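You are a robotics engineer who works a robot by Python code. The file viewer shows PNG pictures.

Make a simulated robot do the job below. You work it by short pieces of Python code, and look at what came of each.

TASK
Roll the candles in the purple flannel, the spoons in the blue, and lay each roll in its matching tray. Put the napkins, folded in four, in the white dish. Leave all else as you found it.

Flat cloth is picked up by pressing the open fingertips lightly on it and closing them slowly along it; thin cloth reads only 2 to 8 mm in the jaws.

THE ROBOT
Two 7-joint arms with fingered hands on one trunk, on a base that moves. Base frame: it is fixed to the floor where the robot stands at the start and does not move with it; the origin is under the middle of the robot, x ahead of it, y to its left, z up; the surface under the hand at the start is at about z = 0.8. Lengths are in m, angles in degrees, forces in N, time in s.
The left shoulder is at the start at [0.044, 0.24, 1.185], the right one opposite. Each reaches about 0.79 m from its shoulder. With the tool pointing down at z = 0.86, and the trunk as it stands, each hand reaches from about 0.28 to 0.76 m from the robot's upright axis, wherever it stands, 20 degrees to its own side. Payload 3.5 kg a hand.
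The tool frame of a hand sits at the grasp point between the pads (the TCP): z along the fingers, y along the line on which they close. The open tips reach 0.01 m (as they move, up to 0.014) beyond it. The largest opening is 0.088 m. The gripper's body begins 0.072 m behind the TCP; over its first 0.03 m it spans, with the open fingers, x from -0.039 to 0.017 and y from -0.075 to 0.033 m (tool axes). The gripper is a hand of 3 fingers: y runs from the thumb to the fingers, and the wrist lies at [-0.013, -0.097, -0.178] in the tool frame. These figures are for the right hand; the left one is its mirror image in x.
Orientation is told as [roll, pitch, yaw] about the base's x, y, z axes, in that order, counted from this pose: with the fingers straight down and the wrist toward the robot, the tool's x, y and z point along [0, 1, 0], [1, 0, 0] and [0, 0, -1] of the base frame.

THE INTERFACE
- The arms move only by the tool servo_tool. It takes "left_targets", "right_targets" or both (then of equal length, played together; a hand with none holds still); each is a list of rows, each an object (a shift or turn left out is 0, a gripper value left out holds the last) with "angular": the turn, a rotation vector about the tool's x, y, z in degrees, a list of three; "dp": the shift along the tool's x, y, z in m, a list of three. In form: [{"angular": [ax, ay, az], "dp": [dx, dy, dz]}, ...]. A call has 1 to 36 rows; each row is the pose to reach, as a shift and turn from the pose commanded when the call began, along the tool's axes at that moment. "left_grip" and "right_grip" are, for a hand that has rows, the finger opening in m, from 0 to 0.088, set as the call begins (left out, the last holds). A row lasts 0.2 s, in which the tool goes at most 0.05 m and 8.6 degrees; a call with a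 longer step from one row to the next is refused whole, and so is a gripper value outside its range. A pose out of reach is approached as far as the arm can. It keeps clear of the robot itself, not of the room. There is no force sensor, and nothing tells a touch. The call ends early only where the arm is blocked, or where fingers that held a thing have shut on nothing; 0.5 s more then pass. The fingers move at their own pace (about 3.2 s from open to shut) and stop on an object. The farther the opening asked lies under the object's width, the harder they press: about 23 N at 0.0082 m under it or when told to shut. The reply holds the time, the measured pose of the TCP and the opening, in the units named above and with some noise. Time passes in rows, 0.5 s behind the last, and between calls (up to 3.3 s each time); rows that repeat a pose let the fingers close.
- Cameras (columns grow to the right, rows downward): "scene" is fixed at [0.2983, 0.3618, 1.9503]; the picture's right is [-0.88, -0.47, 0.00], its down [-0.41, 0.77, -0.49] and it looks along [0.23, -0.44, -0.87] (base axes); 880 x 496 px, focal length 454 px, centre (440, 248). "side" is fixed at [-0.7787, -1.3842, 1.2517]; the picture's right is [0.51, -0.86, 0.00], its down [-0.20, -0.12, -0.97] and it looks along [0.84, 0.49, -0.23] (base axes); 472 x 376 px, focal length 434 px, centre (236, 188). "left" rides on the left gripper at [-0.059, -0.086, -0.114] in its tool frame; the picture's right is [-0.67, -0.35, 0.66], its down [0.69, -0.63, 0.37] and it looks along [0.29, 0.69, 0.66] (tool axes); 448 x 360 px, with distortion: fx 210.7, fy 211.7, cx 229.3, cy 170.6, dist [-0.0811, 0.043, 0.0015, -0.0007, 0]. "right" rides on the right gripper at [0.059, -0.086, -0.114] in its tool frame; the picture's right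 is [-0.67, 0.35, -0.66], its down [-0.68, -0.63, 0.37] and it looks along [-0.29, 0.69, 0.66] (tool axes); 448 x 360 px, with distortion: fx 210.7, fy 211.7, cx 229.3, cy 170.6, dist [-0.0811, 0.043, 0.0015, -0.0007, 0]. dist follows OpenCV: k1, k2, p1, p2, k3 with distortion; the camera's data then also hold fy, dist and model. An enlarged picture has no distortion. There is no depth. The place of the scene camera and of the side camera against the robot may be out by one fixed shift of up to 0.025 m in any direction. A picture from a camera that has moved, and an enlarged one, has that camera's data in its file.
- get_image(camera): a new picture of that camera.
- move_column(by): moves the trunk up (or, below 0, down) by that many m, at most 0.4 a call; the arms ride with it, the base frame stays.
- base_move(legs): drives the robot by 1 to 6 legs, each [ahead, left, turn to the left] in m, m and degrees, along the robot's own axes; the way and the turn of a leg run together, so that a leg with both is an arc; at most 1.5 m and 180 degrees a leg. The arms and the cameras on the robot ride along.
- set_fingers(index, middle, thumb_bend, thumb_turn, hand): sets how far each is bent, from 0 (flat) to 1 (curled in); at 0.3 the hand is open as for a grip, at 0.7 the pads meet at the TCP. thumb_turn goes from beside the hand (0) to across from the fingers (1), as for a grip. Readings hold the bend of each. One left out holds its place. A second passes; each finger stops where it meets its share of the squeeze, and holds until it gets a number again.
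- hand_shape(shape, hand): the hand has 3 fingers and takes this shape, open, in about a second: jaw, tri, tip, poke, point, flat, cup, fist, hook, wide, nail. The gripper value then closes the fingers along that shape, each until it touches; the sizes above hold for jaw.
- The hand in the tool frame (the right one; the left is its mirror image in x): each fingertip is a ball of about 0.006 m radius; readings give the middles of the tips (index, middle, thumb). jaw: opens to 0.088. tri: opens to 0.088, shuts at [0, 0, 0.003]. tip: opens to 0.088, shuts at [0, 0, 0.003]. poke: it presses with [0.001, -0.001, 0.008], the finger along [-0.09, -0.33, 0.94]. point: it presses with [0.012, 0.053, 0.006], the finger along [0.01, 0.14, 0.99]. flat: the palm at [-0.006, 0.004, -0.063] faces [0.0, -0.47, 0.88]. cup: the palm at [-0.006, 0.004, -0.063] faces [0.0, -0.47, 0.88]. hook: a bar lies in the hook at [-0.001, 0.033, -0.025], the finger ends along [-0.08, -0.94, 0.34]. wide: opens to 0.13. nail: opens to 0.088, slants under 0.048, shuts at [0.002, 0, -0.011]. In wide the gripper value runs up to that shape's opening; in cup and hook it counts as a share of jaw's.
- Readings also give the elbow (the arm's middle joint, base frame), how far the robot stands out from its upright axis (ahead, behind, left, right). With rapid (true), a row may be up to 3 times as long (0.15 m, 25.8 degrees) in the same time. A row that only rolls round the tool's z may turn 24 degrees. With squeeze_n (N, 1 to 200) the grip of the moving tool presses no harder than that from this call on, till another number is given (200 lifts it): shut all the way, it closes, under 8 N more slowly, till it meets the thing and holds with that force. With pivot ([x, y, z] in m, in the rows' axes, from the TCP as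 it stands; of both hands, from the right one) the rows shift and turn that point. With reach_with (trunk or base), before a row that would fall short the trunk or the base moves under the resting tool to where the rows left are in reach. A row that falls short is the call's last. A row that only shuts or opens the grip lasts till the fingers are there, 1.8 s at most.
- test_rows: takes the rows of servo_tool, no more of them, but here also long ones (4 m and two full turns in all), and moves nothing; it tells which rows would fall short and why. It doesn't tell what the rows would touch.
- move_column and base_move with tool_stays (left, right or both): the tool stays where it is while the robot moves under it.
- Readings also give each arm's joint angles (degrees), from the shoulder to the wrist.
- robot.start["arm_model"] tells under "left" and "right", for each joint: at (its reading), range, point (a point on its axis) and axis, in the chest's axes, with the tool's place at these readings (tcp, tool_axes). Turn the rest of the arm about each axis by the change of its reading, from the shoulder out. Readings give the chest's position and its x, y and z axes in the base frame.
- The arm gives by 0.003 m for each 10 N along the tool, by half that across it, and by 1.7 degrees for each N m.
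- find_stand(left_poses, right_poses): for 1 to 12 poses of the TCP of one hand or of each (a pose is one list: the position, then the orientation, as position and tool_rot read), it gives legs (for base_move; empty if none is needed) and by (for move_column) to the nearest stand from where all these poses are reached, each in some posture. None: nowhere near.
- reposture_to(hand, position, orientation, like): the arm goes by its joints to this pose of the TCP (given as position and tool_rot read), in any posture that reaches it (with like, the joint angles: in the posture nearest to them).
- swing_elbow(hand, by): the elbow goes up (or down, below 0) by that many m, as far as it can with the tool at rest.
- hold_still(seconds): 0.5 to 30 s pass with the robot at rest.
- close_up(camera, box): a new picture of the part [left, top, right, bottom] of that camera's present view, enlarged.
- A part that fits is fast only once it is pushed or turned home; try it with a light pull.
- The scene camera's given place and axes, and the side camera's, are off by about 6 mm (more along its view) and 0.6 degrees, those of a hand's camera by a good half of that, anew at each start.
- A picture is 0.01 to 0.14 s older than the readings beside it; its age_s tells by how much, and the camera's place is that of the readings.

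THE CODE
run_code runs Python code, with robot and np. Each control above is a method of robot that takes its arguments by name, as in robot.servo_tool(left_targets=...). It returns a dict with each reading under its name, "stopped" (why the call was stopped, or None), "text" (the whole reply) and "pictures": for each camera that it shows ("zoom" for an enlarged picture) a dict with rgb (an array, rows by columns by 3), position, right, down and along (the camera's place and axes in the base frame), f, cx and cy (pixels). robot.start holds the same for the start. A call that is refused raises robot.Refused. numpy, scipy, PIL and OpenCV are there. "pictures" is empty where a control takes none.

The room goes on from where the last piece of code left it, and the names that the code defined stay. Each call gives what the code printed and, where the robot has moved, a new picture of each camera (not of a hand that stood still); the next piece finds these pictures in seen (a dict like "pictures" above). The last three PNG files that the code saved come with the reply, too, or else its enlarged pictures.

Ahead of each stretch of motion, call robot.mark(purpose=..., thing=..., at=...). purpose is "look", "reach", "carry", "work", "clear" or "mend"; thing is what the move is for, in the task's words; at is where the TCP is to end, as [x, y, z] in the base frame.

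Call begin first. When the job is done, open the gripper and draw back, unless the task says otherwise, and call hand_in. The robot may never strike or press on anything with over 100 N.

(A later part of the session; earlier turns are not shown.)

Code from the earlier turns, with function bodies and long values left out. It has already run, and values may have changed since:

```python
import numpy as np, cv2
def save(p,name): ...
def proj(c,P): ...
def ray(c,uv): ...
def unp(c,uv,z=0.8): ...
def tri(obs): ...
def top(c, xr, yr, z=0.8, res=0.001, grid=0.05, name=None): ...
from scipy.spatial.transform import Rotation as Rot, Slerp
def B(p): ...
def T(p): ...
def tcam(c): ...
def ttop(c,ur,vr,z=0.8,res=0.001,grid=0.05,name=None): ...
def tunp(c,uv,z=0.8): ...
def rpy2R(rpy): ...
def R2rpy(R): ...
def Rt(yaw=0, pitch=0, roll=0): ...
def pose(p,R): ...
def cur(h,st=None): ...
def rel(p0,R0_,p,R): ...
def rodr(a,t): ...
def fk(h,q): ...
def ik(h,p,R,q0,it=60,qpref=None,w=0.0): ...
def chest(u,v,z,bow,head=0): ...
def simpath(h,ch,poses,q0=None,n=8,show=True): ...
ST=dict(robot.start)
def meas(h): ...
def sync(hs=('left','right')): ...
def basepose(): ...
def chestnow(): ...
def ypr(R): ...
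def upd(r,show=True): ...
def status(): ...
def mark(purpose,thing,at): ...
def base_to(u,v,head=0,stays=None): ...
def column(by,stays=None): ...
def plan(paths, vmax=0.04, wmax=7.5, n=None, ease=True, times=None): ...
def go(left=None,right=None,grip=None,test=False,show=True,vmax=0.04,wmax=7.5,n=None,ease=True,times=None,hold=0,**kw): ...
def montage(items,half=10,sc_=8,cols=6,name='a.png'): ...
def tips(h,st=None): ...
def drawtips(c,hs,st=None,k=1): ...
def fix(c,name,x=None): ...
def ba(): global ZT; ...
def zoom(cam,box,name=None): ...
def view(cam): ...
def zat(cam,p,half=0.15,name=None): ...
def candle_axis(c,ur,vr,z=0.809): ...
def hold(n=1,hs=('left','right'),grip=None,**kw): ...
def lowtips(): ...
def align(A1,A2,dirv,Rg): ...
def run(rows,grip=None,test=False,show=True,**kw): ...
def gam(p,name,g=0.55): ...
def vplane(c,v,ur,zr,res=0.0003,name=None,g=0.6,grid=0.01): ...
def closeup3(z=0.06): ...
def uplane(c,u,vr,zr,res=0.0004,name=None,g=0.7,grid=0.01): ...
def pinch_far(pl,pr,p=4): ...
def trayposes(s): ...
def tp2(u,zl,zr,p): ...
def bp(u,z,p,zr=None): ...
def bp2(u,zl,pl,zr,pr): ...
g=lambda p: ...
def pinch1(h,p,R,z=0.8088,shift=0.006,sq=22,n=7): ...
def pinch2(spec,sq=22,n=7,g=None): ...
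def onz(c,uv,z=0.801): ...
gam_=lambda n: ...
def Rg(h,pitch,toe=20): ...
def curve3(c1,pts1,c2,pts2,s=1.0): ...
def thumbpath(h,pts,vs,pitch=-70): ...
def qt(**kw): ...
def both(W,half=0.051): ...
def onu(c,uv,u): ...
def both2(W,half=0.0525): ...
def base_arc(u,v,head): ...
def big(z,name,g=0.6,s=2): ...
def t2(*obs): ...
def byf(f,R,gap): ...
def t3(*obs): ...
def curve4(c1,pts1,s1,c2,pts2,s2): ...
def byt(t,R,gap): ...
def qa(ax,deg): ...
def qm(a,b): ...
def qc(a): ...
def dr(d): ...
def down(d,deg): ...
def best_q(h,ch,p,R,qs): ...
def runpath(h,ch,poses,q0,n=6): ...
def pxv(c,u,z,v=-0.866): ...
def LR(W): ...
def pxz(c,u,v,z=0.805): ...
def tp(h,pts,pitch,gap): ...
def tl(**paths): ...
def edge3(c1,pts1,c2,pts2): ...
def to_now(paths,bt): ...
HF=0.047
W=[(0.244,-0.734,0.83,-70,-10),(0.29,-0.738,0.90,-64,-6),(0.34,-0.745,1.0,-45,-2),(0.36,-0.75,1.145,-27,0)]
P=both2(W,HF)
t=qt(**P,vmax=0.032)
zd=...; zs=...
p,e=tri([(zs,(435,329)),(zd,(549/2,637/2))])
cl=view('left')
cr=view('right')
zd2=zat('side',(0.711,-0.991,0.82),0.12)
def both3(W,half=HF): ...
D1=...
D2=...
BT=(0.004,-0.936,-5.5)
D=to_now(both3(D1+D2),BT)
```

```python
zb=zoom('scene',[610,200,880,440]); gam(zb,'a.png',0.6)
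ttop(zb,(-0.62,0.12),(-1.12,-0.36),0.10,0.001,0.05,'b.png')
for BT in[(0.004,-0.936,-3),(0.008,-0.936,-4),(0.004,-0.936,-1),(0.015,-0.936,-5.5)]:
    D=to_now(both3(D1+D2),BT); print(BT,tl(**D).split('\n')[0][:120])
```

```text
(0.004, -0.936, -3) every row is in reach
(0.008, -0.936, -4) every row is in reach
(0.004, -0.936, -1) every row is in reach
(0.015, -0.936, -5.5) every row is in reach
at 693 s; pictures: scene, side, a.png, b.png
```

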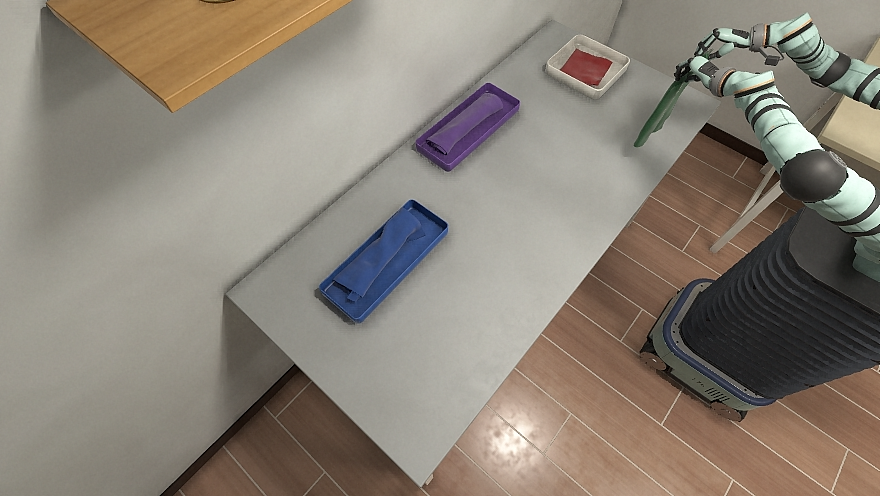

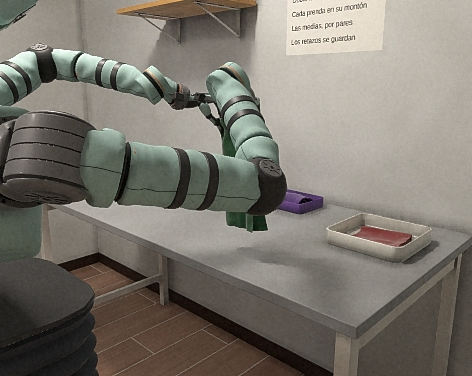

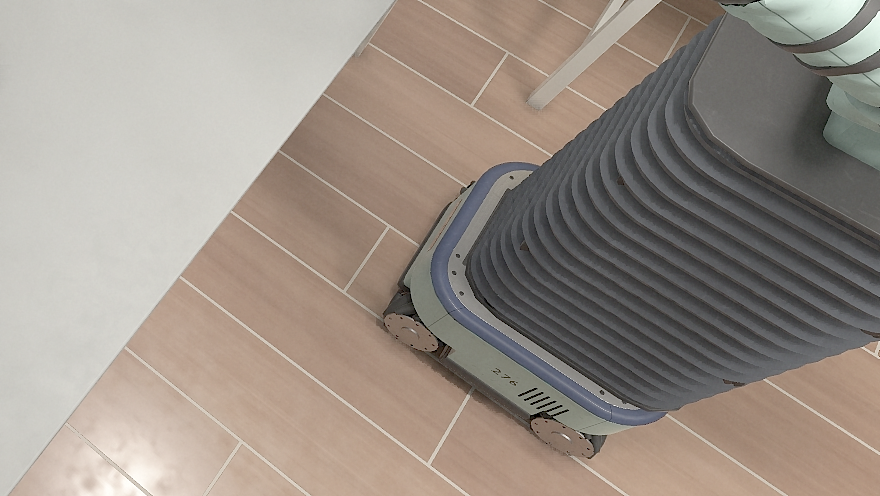

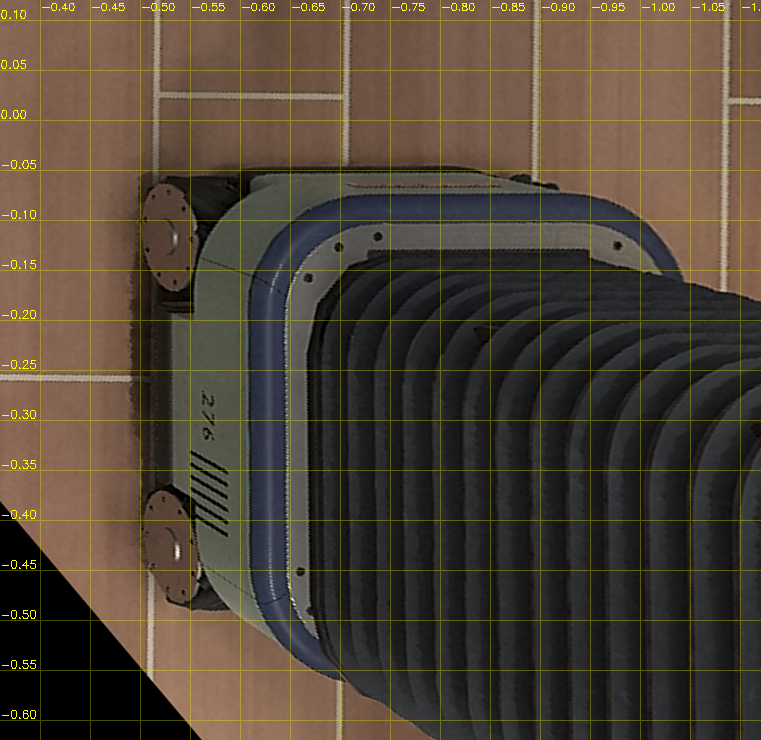

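```python
print('other table foot',onz(zb,(535,103),0.0))
mark('carry','green napkin',(0.648,-0.945,1.145))
r=base_arc(0.006,-0.945,-2.5)
zs=zat('scene',(0.68,-0.99,0.92),0.17); gam(zs,'a.png',0.7)
zd=zat('side',(0.68,-0.99,0.93),0.17); big(zd,'b.png',0.55,2)
print(qt(**both3(D1),vmax=0.022)); print(tl(**both3(D1+D2)).split('\n')[0][:120])
```

```text
other table foot [-0.1031 -1.274   0.    ]
t 695.4 base [ 0.003 -0.949 -2.25 ] chest [ 0.019 -0.951  1.154] bow 7.9 out [0.67, 0.26, 0.42, 0.41]
  left [ 0.6492 -0.9437  1.1439] ypr [-10.3 -28.  -15.2] dev [0. 0. 0.] gap 0.0 bend [0.7, 0.7, 0.7, 1.0] q [118, 53, -99, 96, 58, -44, 108] elb [ 0.34 -0.62  1.3 ]
  right [ 0.6453 -1.0377  1.1437] ypr [  5.2 -27.9  15.3] dev [0. 0. 0.] gap 0.0 bend [0.7, 0.72, 0.7, 1.0] q [73, 37, -30, 97, 59, -83, 74] elb [ 0.34 -1.3   1.09]
stopped: None
every row is in reach
every row is in reach
at 698 s; pictures: scene, right, left, side, a.png, b.png
```

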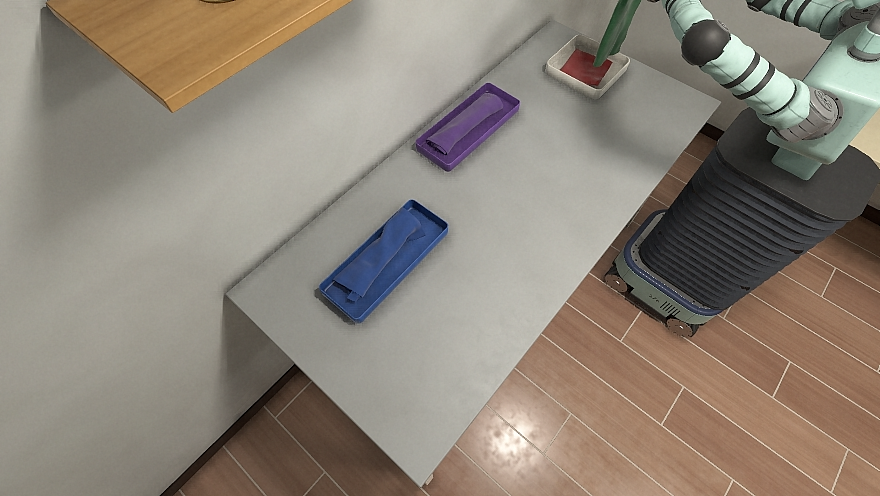

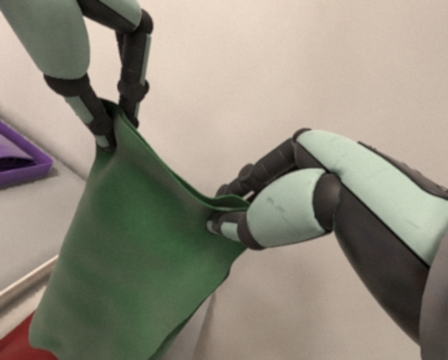

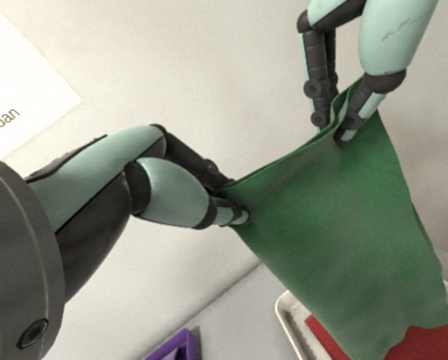

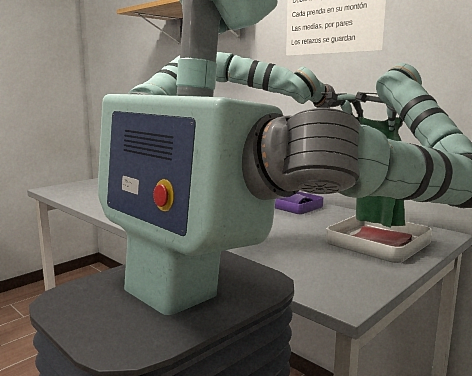

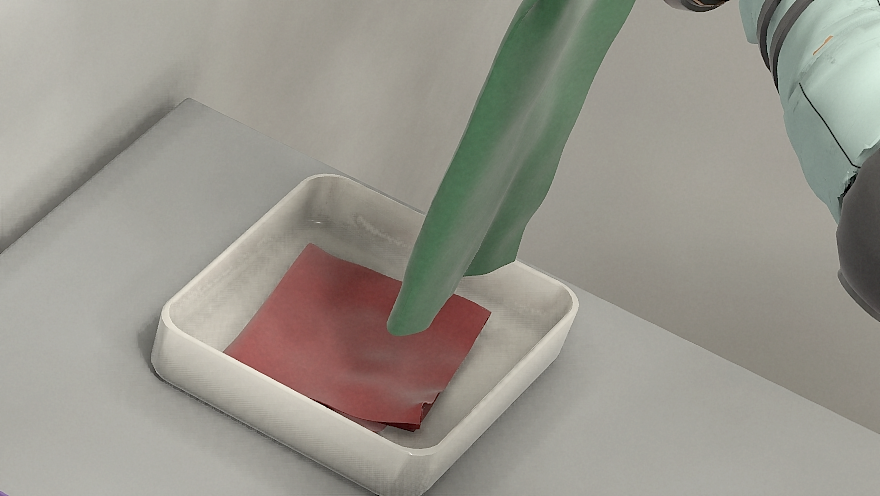

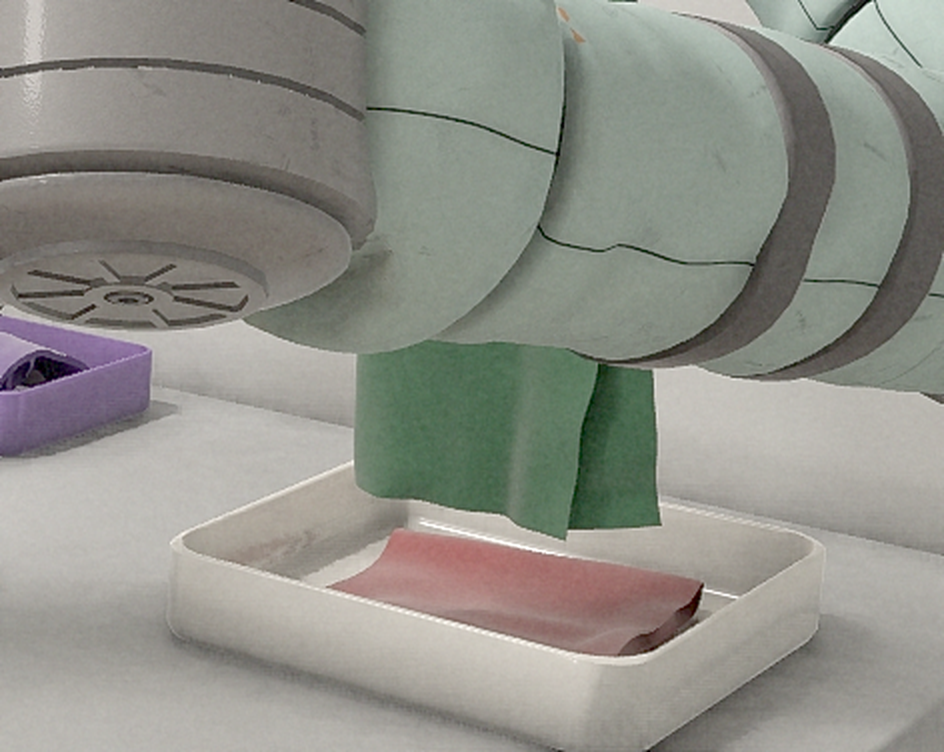

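```python
mark('work','green napkin',(0.79,-0.935,0.96))
r=go(**both3(D1),vmax=0.02)
zs=zat('scene',(0.711,-0.99,0.85),0.13); gam(zs,'a.png',0.7)
ttop(zs,(0.57,0.85),(-1.13,-0.85),0.817,0.0004,0.02,'b.png')
zd=zat('side',(0.711,-0.99,0.86),0.13); big(zd,'c.png',0.55,2)
```

```text
t 701.9 base [ 0.003 -0.949 -2.25 ] chest [ 0.019 -0.95   1.154] bow 7.9 out [0.81, 0.26, 0.34, 0.32]
  left [ 0.7877 -0.9348  0.9605] ypr [ -5.5 -37.8 -13.8] dev [0.2 0.2 0.5] gap 0.0 bend [0.7, 0.7, 0.7, 1.0] q [89, 27, -91, 49, 8, -27, 123] elb [ 0.38 -0.71  1.13]
  right [ 0.7944 -1.0288  0.9539] ypr [ 11.4 -37.8  13.7] dev [ 1.9  0.1 -0.1] gap 0.0 bend [0.7, 0.72, 0.7, 1.0] q [76, 19, -48, 34, 63, -11, 14] elb [ 0.35 -1.2   1.07]
at 702 s; pictures: scene, right, left, side, a.png, b.png, c.png
```

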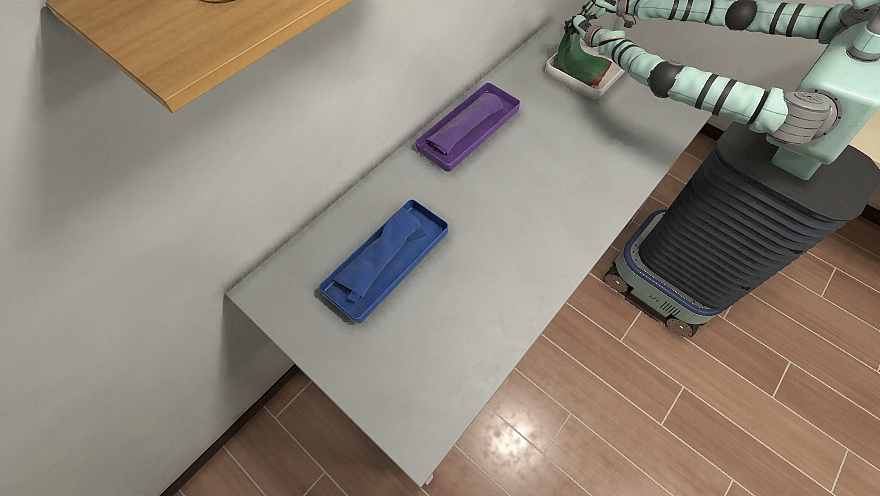

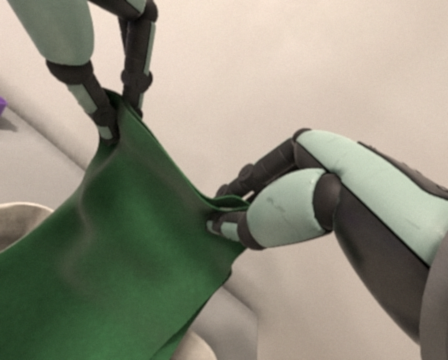

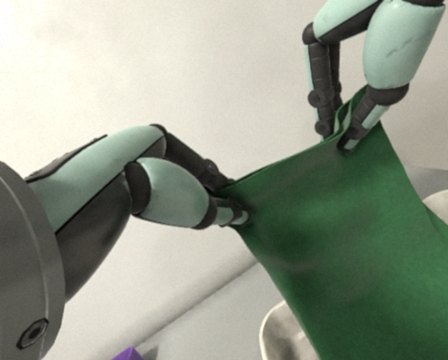

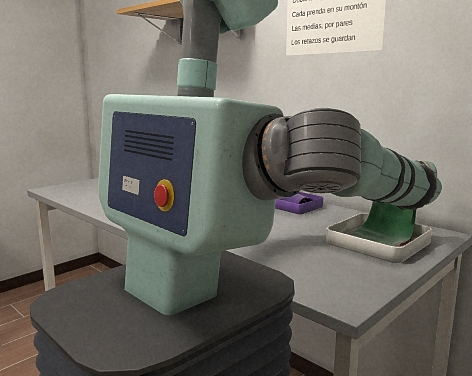

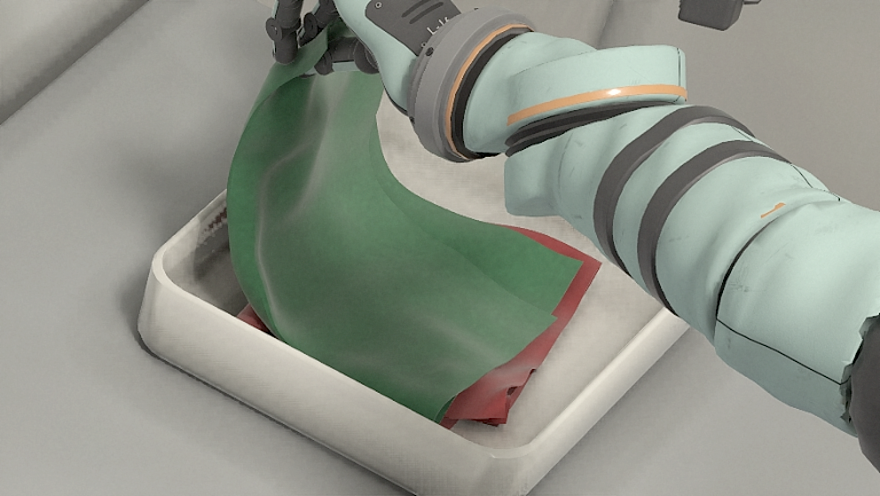

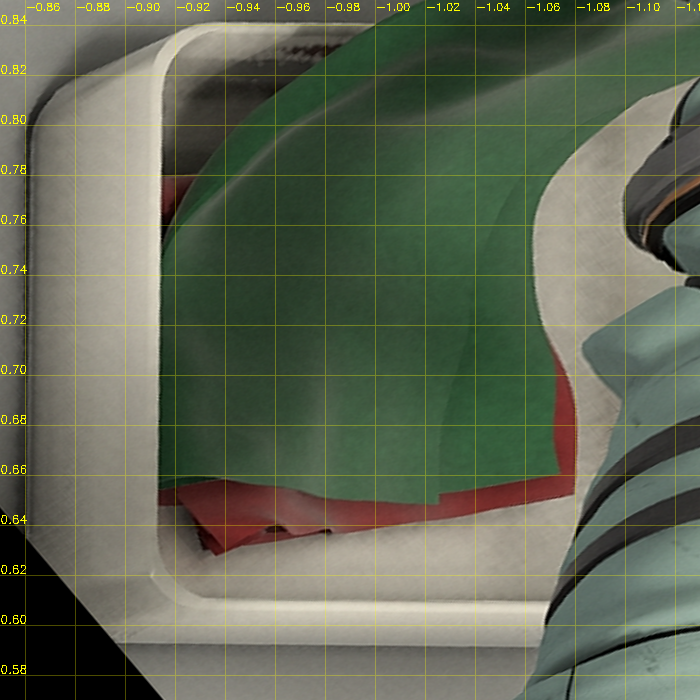

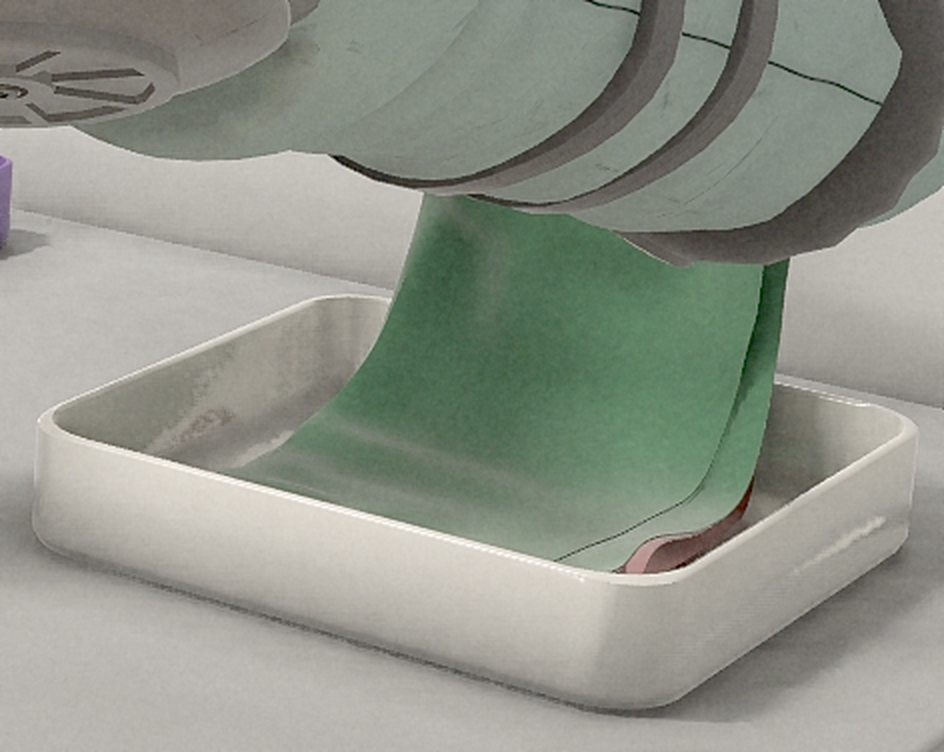

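```python
W=[(0.787,-0.987,0.995,-36,3,0.006),(0.783,-0.991,1.028,-34,3,0.007)]
t=qt(**both3(W),vmax=0.018); print(t)
if 'every' in t:
    mark('mend','green napkin',(0.781,-0.944,1.031))
    r=go(**both3(W),vmax=0.018)
    zs=zat('scene',(0.711,-0.99,0.85),0.13); gam(zs,'a.png',0.7)
    ttop(zs,(0.57,0.85),(-1.13,-0.85),0.817,0.0004,0.02,'b.png')
    zd=zat('side',(0.711,-0.99,0.86),0.13); big(zd,'c.png',0.55,2)
```

```text
every row is in reach
t 704.1 base [ 0.003 -0.949 -2.25 ] chest [ 0.018 -0.95   1.154] bow 7.9 out [0.8, 0.26, 0.34, 0.35]
  left [ 0.7793 -0.9435  1.0323] ypr [ -5.3 -34.9 -14.2] dev [-1.3  0.5  0.8] gap 0.0 bend [0.7, 0.7, 0.7, 1.0] q [101, 32, -100, 57, 31, -30, 114] elb [ 0.39 -0.7   1.19]
  right [ 0.7841 -1.0376  1.0254] ypr [ 11.3 -34.8  14. ] dev [-1.4  0.3  0.9] gap 0.0 bend [0.7, 0.72, 0.7, 1.0] q [77, 25, -40, 49, 55, -30, 30] elb [ 0.35 -1.24  1.08]
at 704 s; pictures: scene, right, left, side, a.png, b.png, c.png
```

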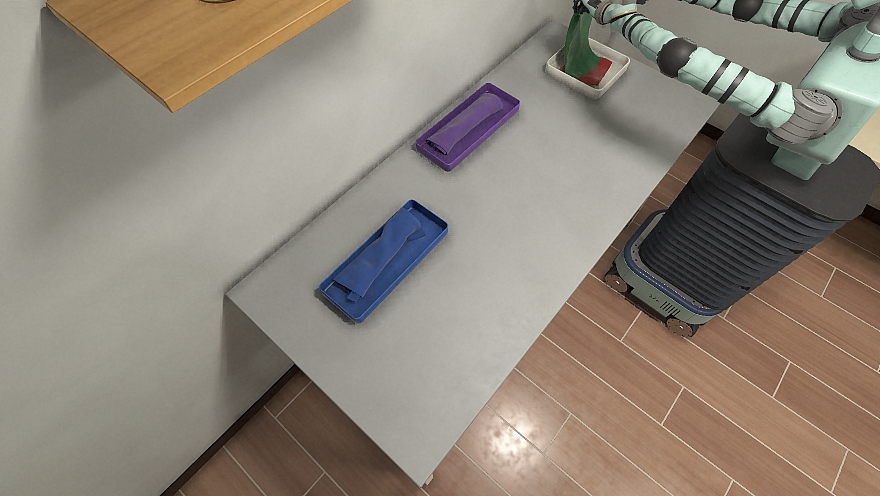

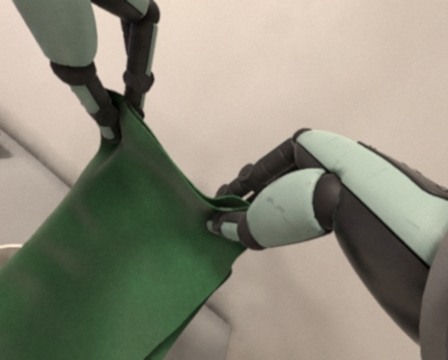

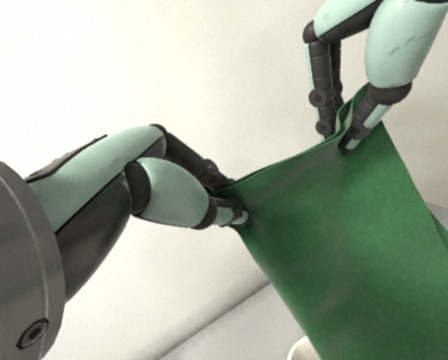

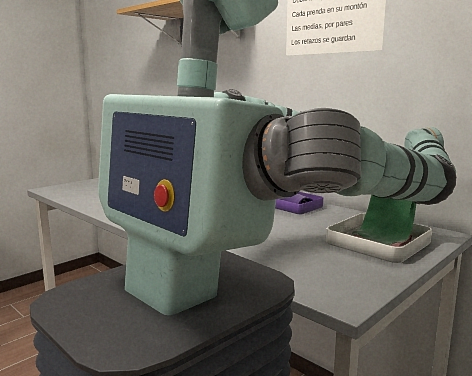

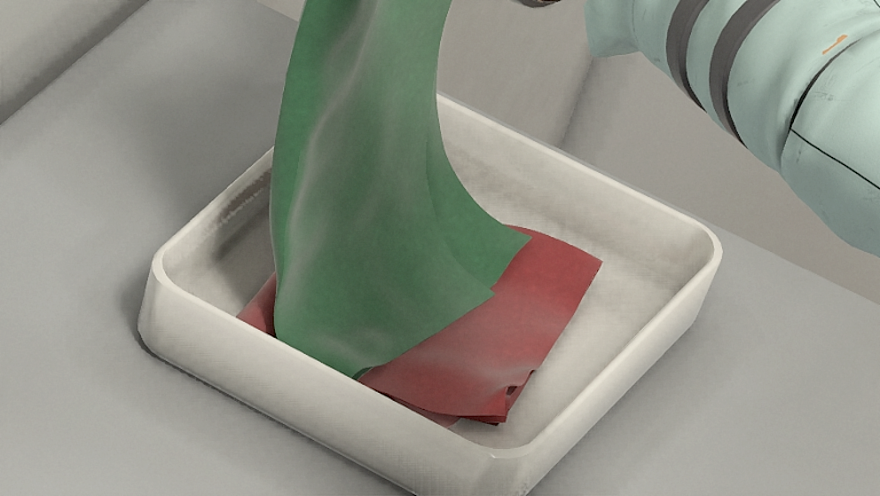

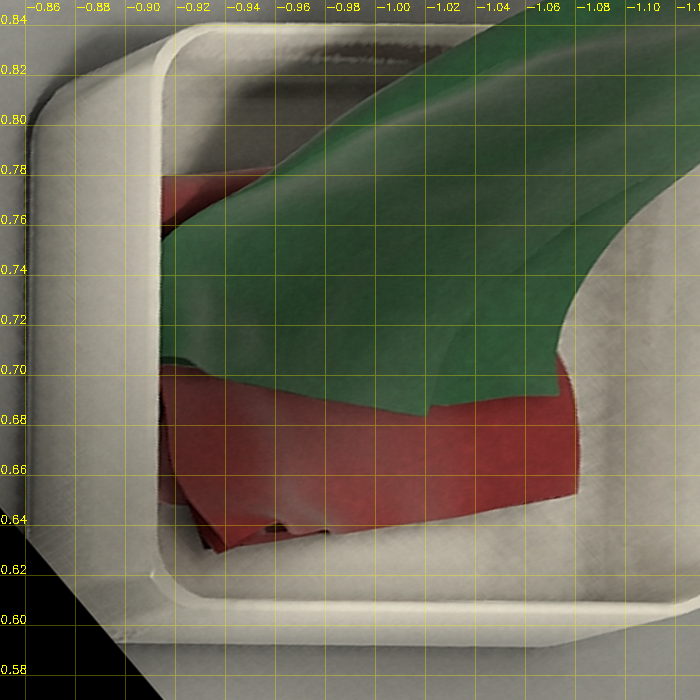

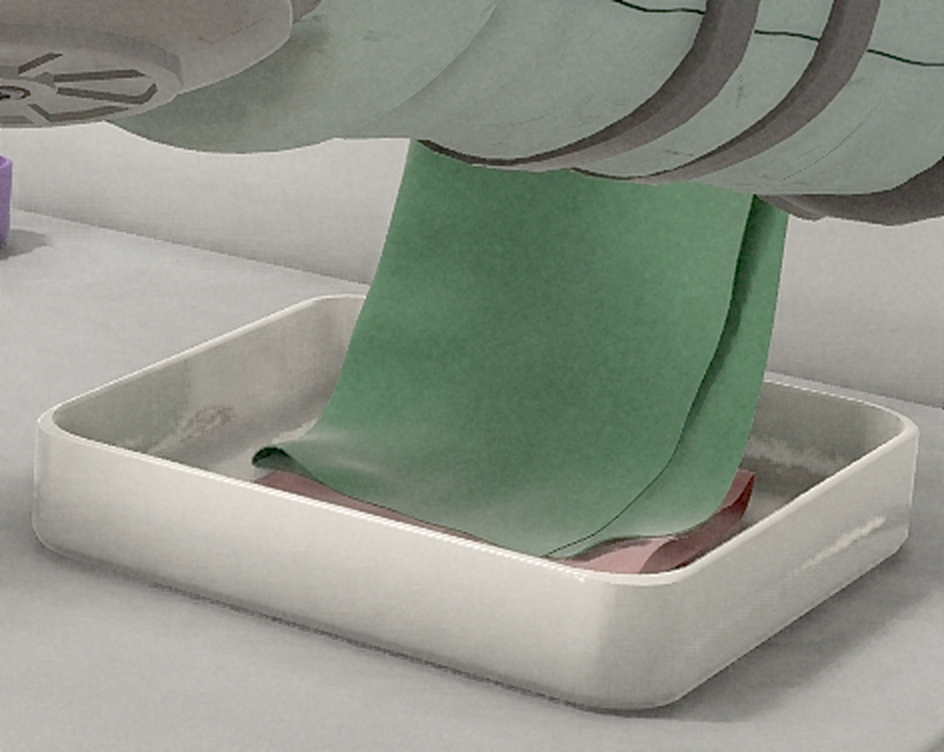

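```python
za=zat('side',(0.37,-0.75,1.0),0.19); zb2=zat('side',(0.68,-0.99,0.93),0.17)
def tray(c,uv):
    o=T(c['position']); d=T(c['position']+ray(c,uv))-o; return o,d/np.linalg.norm(d)
Z=Rot.from_euler('z',2.38,degrees=True).as_matrix(); c1=np.array([0.36,-0.7494,1.145]); c2=np.array([0.64725,-0.9907,1.1438])
for nm,a,b in[('near',(549,637),(567,540)),('far',(629,623),(662,525))]:
    o1,d1=tray(za,np.array(a)/2); o2,d2=tray(zb2,np.array(b)/2); o2=c1+Z@(o2-c2); d2=Z@d2
    s=np.linalg.lstsq(np.c_[d1,-d2],o2-o1,rcond=None)[0]; p1=o1+s[0]*d1; p2=o2+s[1]*d2; print(nm,((p1+p2)/2).round(4),np.linalg.norm(p1-p2).round(4))
for z in(0.82,0.826,0.832): print('crease end now',onz(zd,(253/2,461/2),z))
zr=zoom('right',[160,150,300,330]); big(zr,'a.png',0.5,2)
zl=zoom('left',[300,50,448,260]); big(zl,'b.png',0.5,2)
zd3=zoom('side',[350,190,430,255]); big(zd3,'c.png',0.5,2)
```

```text
near [ 0.3577 -0.8134  0.8785] 0.0009
far [ 0.385  -0.8422  0.8856] 0.0009
crease end now [ 0.6811 -0.9249  0.82  ]
crease end now [ 0.6658 -0.9329  0.826 ]
crease end now [ 0.6504 -0.9409  0.832 ]
at 704 s; pictures: a.png, b.png, c.png
```

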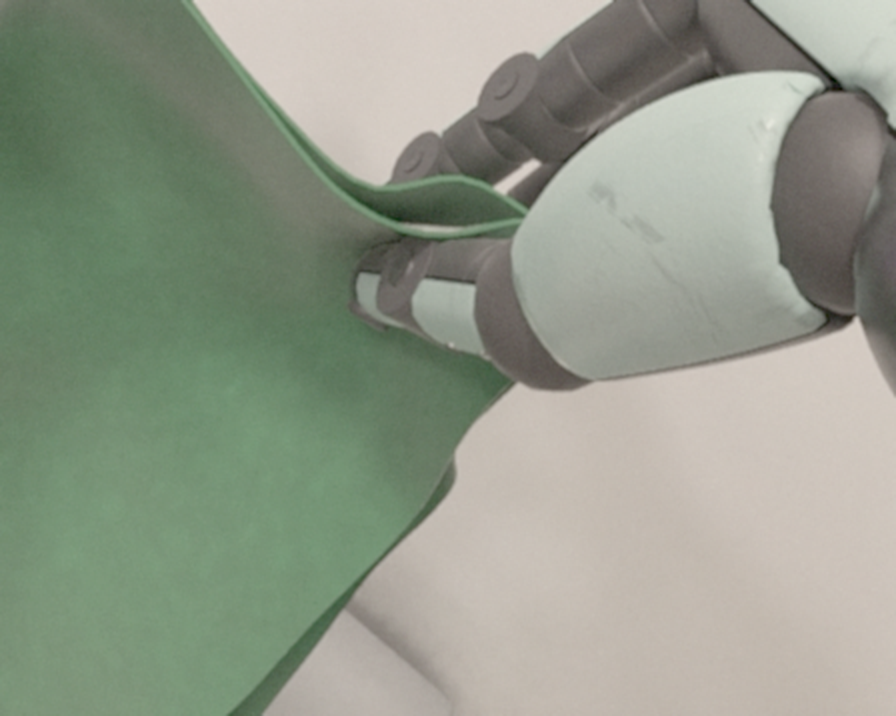

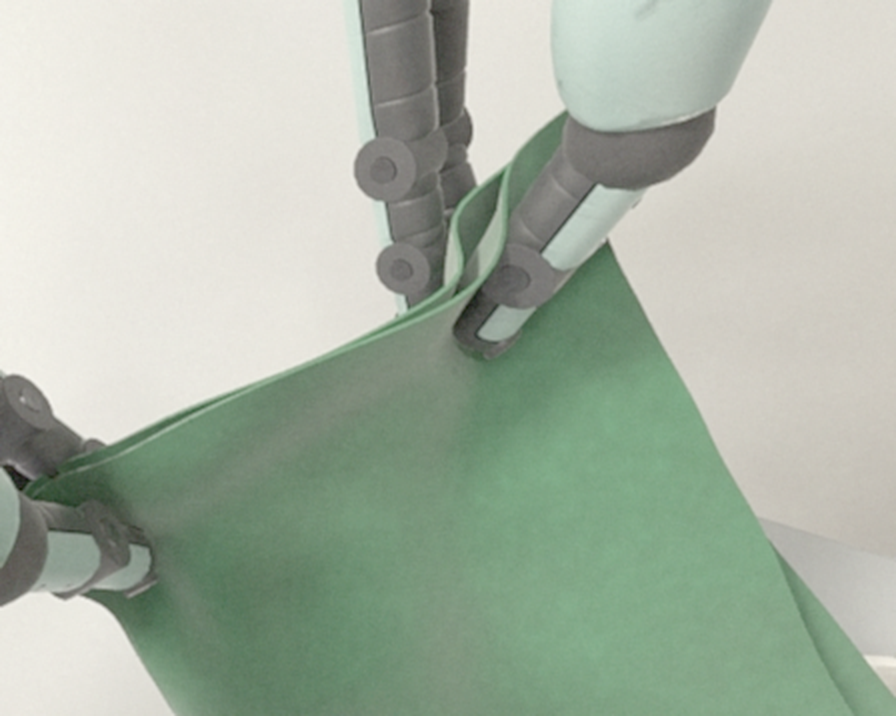

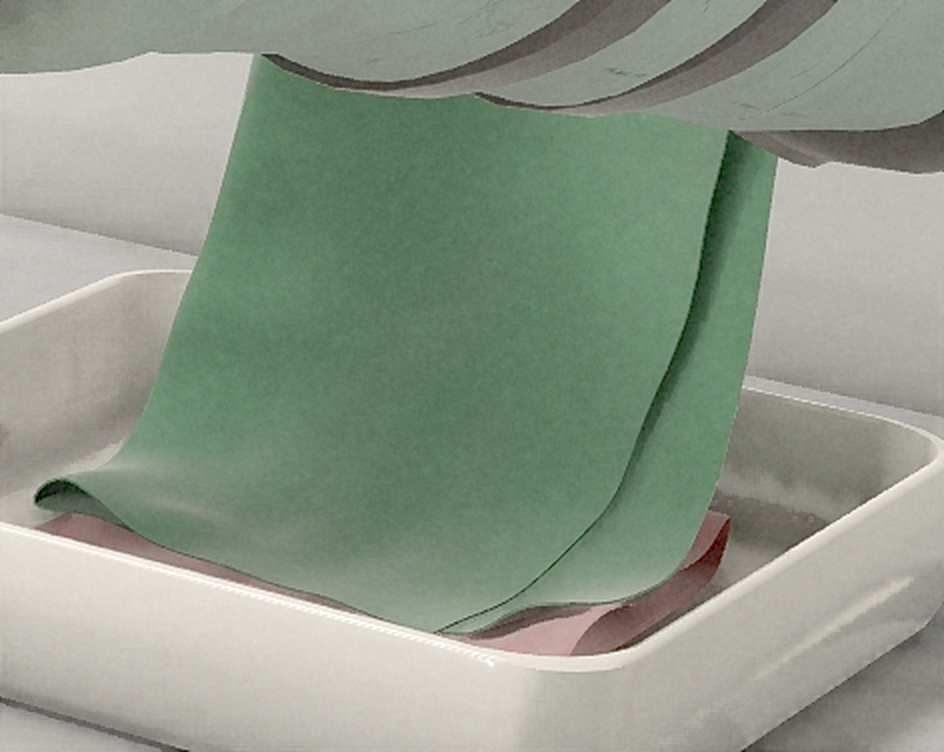

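```python
U1=[(0.768,-1.0,1.08,-30,3,0.005),(0.757,-1.011,1.116,-26,3,0.004)]
U2=[(0.754,-1.011,1.099,-25,3,0.004),(0.732,-1.007,1.088,-24,3,0.004),(0.702,-1.002,1.072,-23,3,0.004),(0.667,-0.998,1.04,-21,3,0.004),(0.637,-0.996,0.997,-18,3,0.004),(0.618,-0.996,0.957,-15,3,0.003)]
U3=[(0.655,-0.996,0.94,-14,3,0.002),(0.695,-0.996,0.912,-15,3,0.001),(0.722,-0.996,0.88,-17,3,0),(0.735,-0.996,0.85,-19,3,0),(0.752,-0.996,0.865,-24,3,0),(0.76,-0.996,0.91,-30,3,0)]
print(tl(**both3(U1+U2+U3)).split('\n')[0][:200])
for pit in(-22,-26,-30):
    U3b=U3[:2]+[(0.722,-0.996,0.88,pit+2,1,0),(0.735,-0.996,0.85,pit,0,0),(0.75,-0.996,0.868,pit-5,0,0),(0.755,-0.996,0.91,pit-8,0,0)]
    print(pit,tl(**both3(U1+U2+U3b)).split('\n')[0][:200])
```

```text
every row is in reach
-22 every row is in reach
-26 every row is in reach
-30 every row is in reach
at 704 s; pictures: scene, side
```

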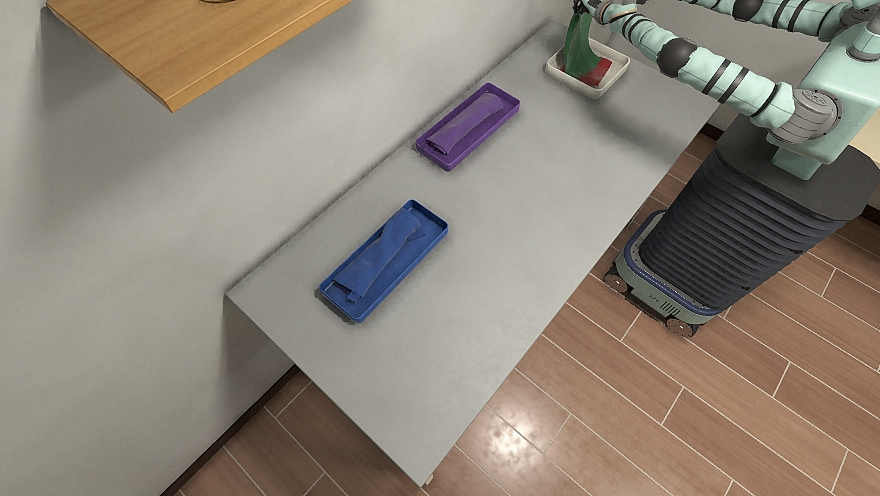

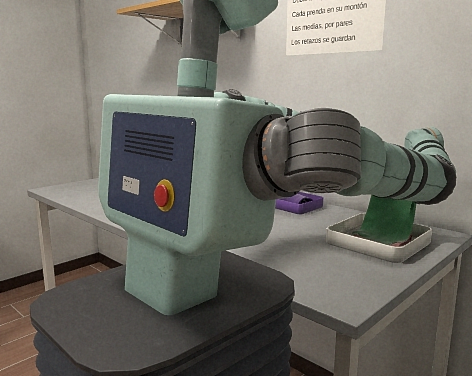

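```python
mark('mend','green napkin',(0.755,-0.964,1.118))
r=go(**both3(U1),vmax=0.02)
zs=zat('scene',(0.73,-0.99,0.86),0.13); gam(zs,'a.png',0.7)
zd=zat('side',(0.73,-0.99,0.86),0.13); big(zd,'b.png',0.55,2)
```

```text
t 706.7 base [ 0.003 -0.949 -2.25 ] chest [ 0.018 -0.951  1.155] bow 7.8 out [0.78, 0.26, 0.32, 0.38]
  left [ 0.7537 -0.9635  1.1194] ypr [ -4.6 -27.  -15.5] dev [-0.9  0.5  1.4] gap 0.0 bend [0.7, 0.7, 0.7, 1.0] q [117, 33, -110, 60, 73, -30, 92] elb [ 0.37 -0.72  1.28]
  right [ 0.758  -1.0577  1.1159] ypr [ 10.8 -27.2  15.5] dev [-1.4  0.2  1.9] gap 0.0 bend [0.7, 0.72, 0.7, 1.0] q [84, 33, -39, 57, 70, -52, 38] elb [ 0.36 -1.26  1.14]
at 708 s; pictures: scene, right, left, side, a.png, b.png
```

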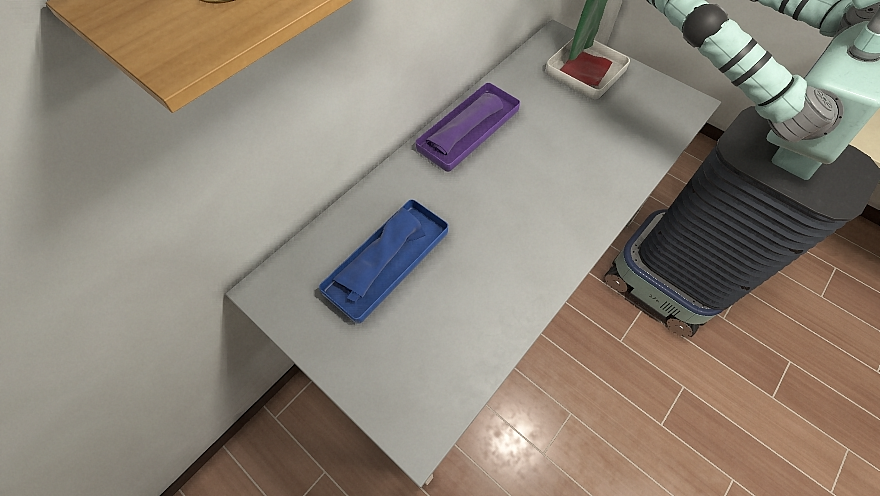

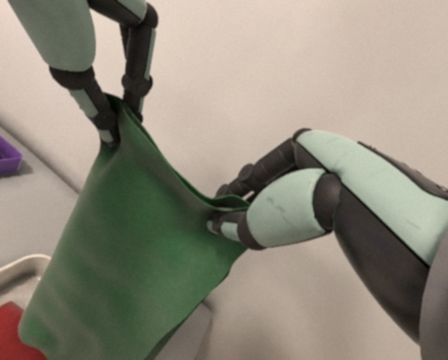

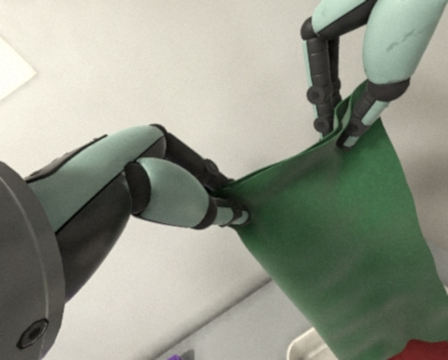

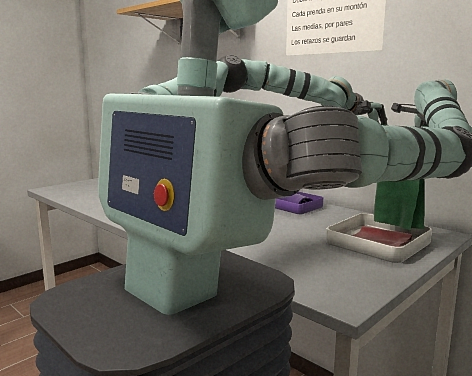

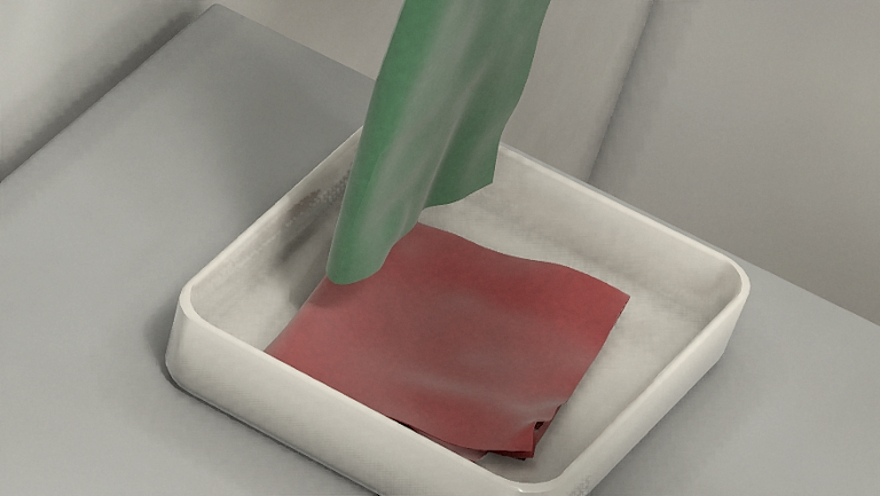

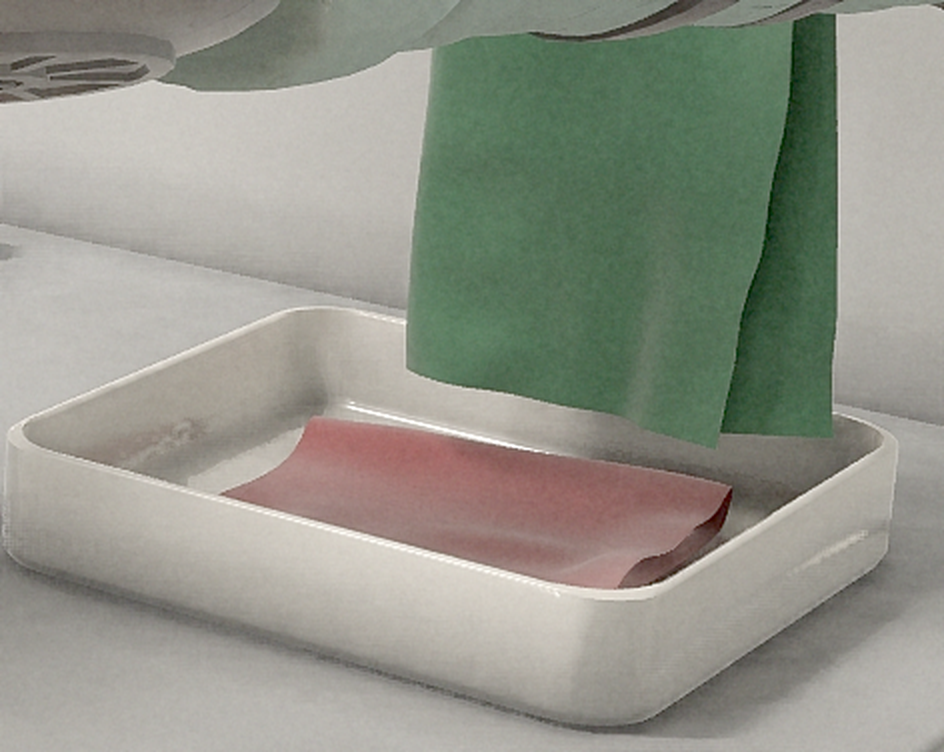

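```python
for nm,a,b in[('near corner',(493,181),(718,448)),('crease',(340,284),(412,371)),('red far right',(418,222),(731,487))]:
    p,e=tri([(zs,a),(zd,(b[0]/2,b[1]/2))]); print(nm,T(p).round(4),np.round(e,4))
for z in(0.85,0.855,0.86): print('far corner',onz(zd,(832/2,437/2),z))
for z in(0.825,0.83): print('red far left',onz(zd,(313/2,417/2),z))
```

```text
near corner [ 0.7434 -1.0713  0.8491] [0.0004 0.0004]
crease [ 0.7639 -0.9525  0.8446] [0.0001 0.0001]
red far right [ 0.775  -1.0621  0.8202] [0.005 0.005]
far corner [ 0.7767 -1.0961  0.85  ]
far corner [ 0.7618 -1.1012  0.855 ]
far corner [ 0.7469 -1.1063  0.86  ]
red far left [ 0.7459 -0.9244  0.825 ]
red far left [ 0.7322 -0.9312  0.83  ]
at 708 s; pictures: none, as the robot has not moved
```

```python
U2=[(0.763,-0.995,1.104,-26,3,0.005),(0.76,-0.994,1.089,-25,3,0.005),(0.74,-0.993,1.079,-24,3,0.005),(0.714,-0.992,1.064,-23,3,0.005),(0.68,-0.992,1.033,-21,3,0.004),(0.648,-0.992,0.99,-18,3,0.004),(0.626,-0.992,0.951,-15,3,0.003)]
t=qt(**both3(U2),vmax=0.018); print(t)
if 'every' in t:
    mark('work','green napkin',(0.624,-0.945,0.952))
    r=go(**both3(U2),vmax=0.018)
    zs=zat('scene',(0.711,-0.99,0.85),0.13); gam(zs,'a.png',0.7)
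    ttop(zs,(0.57,0.85),(-1.13,-0.85),0.822,0.0004,0.02,'b.png')
    zd=zat('side',(0.711,-0.99,0.86),0.13); big(zd,'c.png',0.55,2)
```

```text
every row is in reach
t 712.1 base [ 0.003 -0.949 -2.25 ] chest [ 0.018 -0.95   1.154] bow 7.9 out [0.66, 0.26, 0.39, 0.44]
  left [ 0.6235 -0.9444  0.9541] ypr [ -4.2 -15.9 -16.7] dev [0.  0.7 1.6] gap 0.0 bend [0.7, 0.7, 0.7, 1.0] q [104, 44, -106, 96, 45, -49, 130] elb [ 0.37 -0.64  1.23]
  right [ 0.628 -1.038  0.951] ypr [  9.8 -16.1  16.9] dev [-0.5  0.9  1.5] gap 0.0 bend [0.7, 0.72, 0.7, 1.0] q [59, 38, -42, 93, 55, -63, 66] elb [ 0.3  -1.32  1.03]
at 712 s; pictures: scene, right, left, side, a.png, b.png, c.png
```

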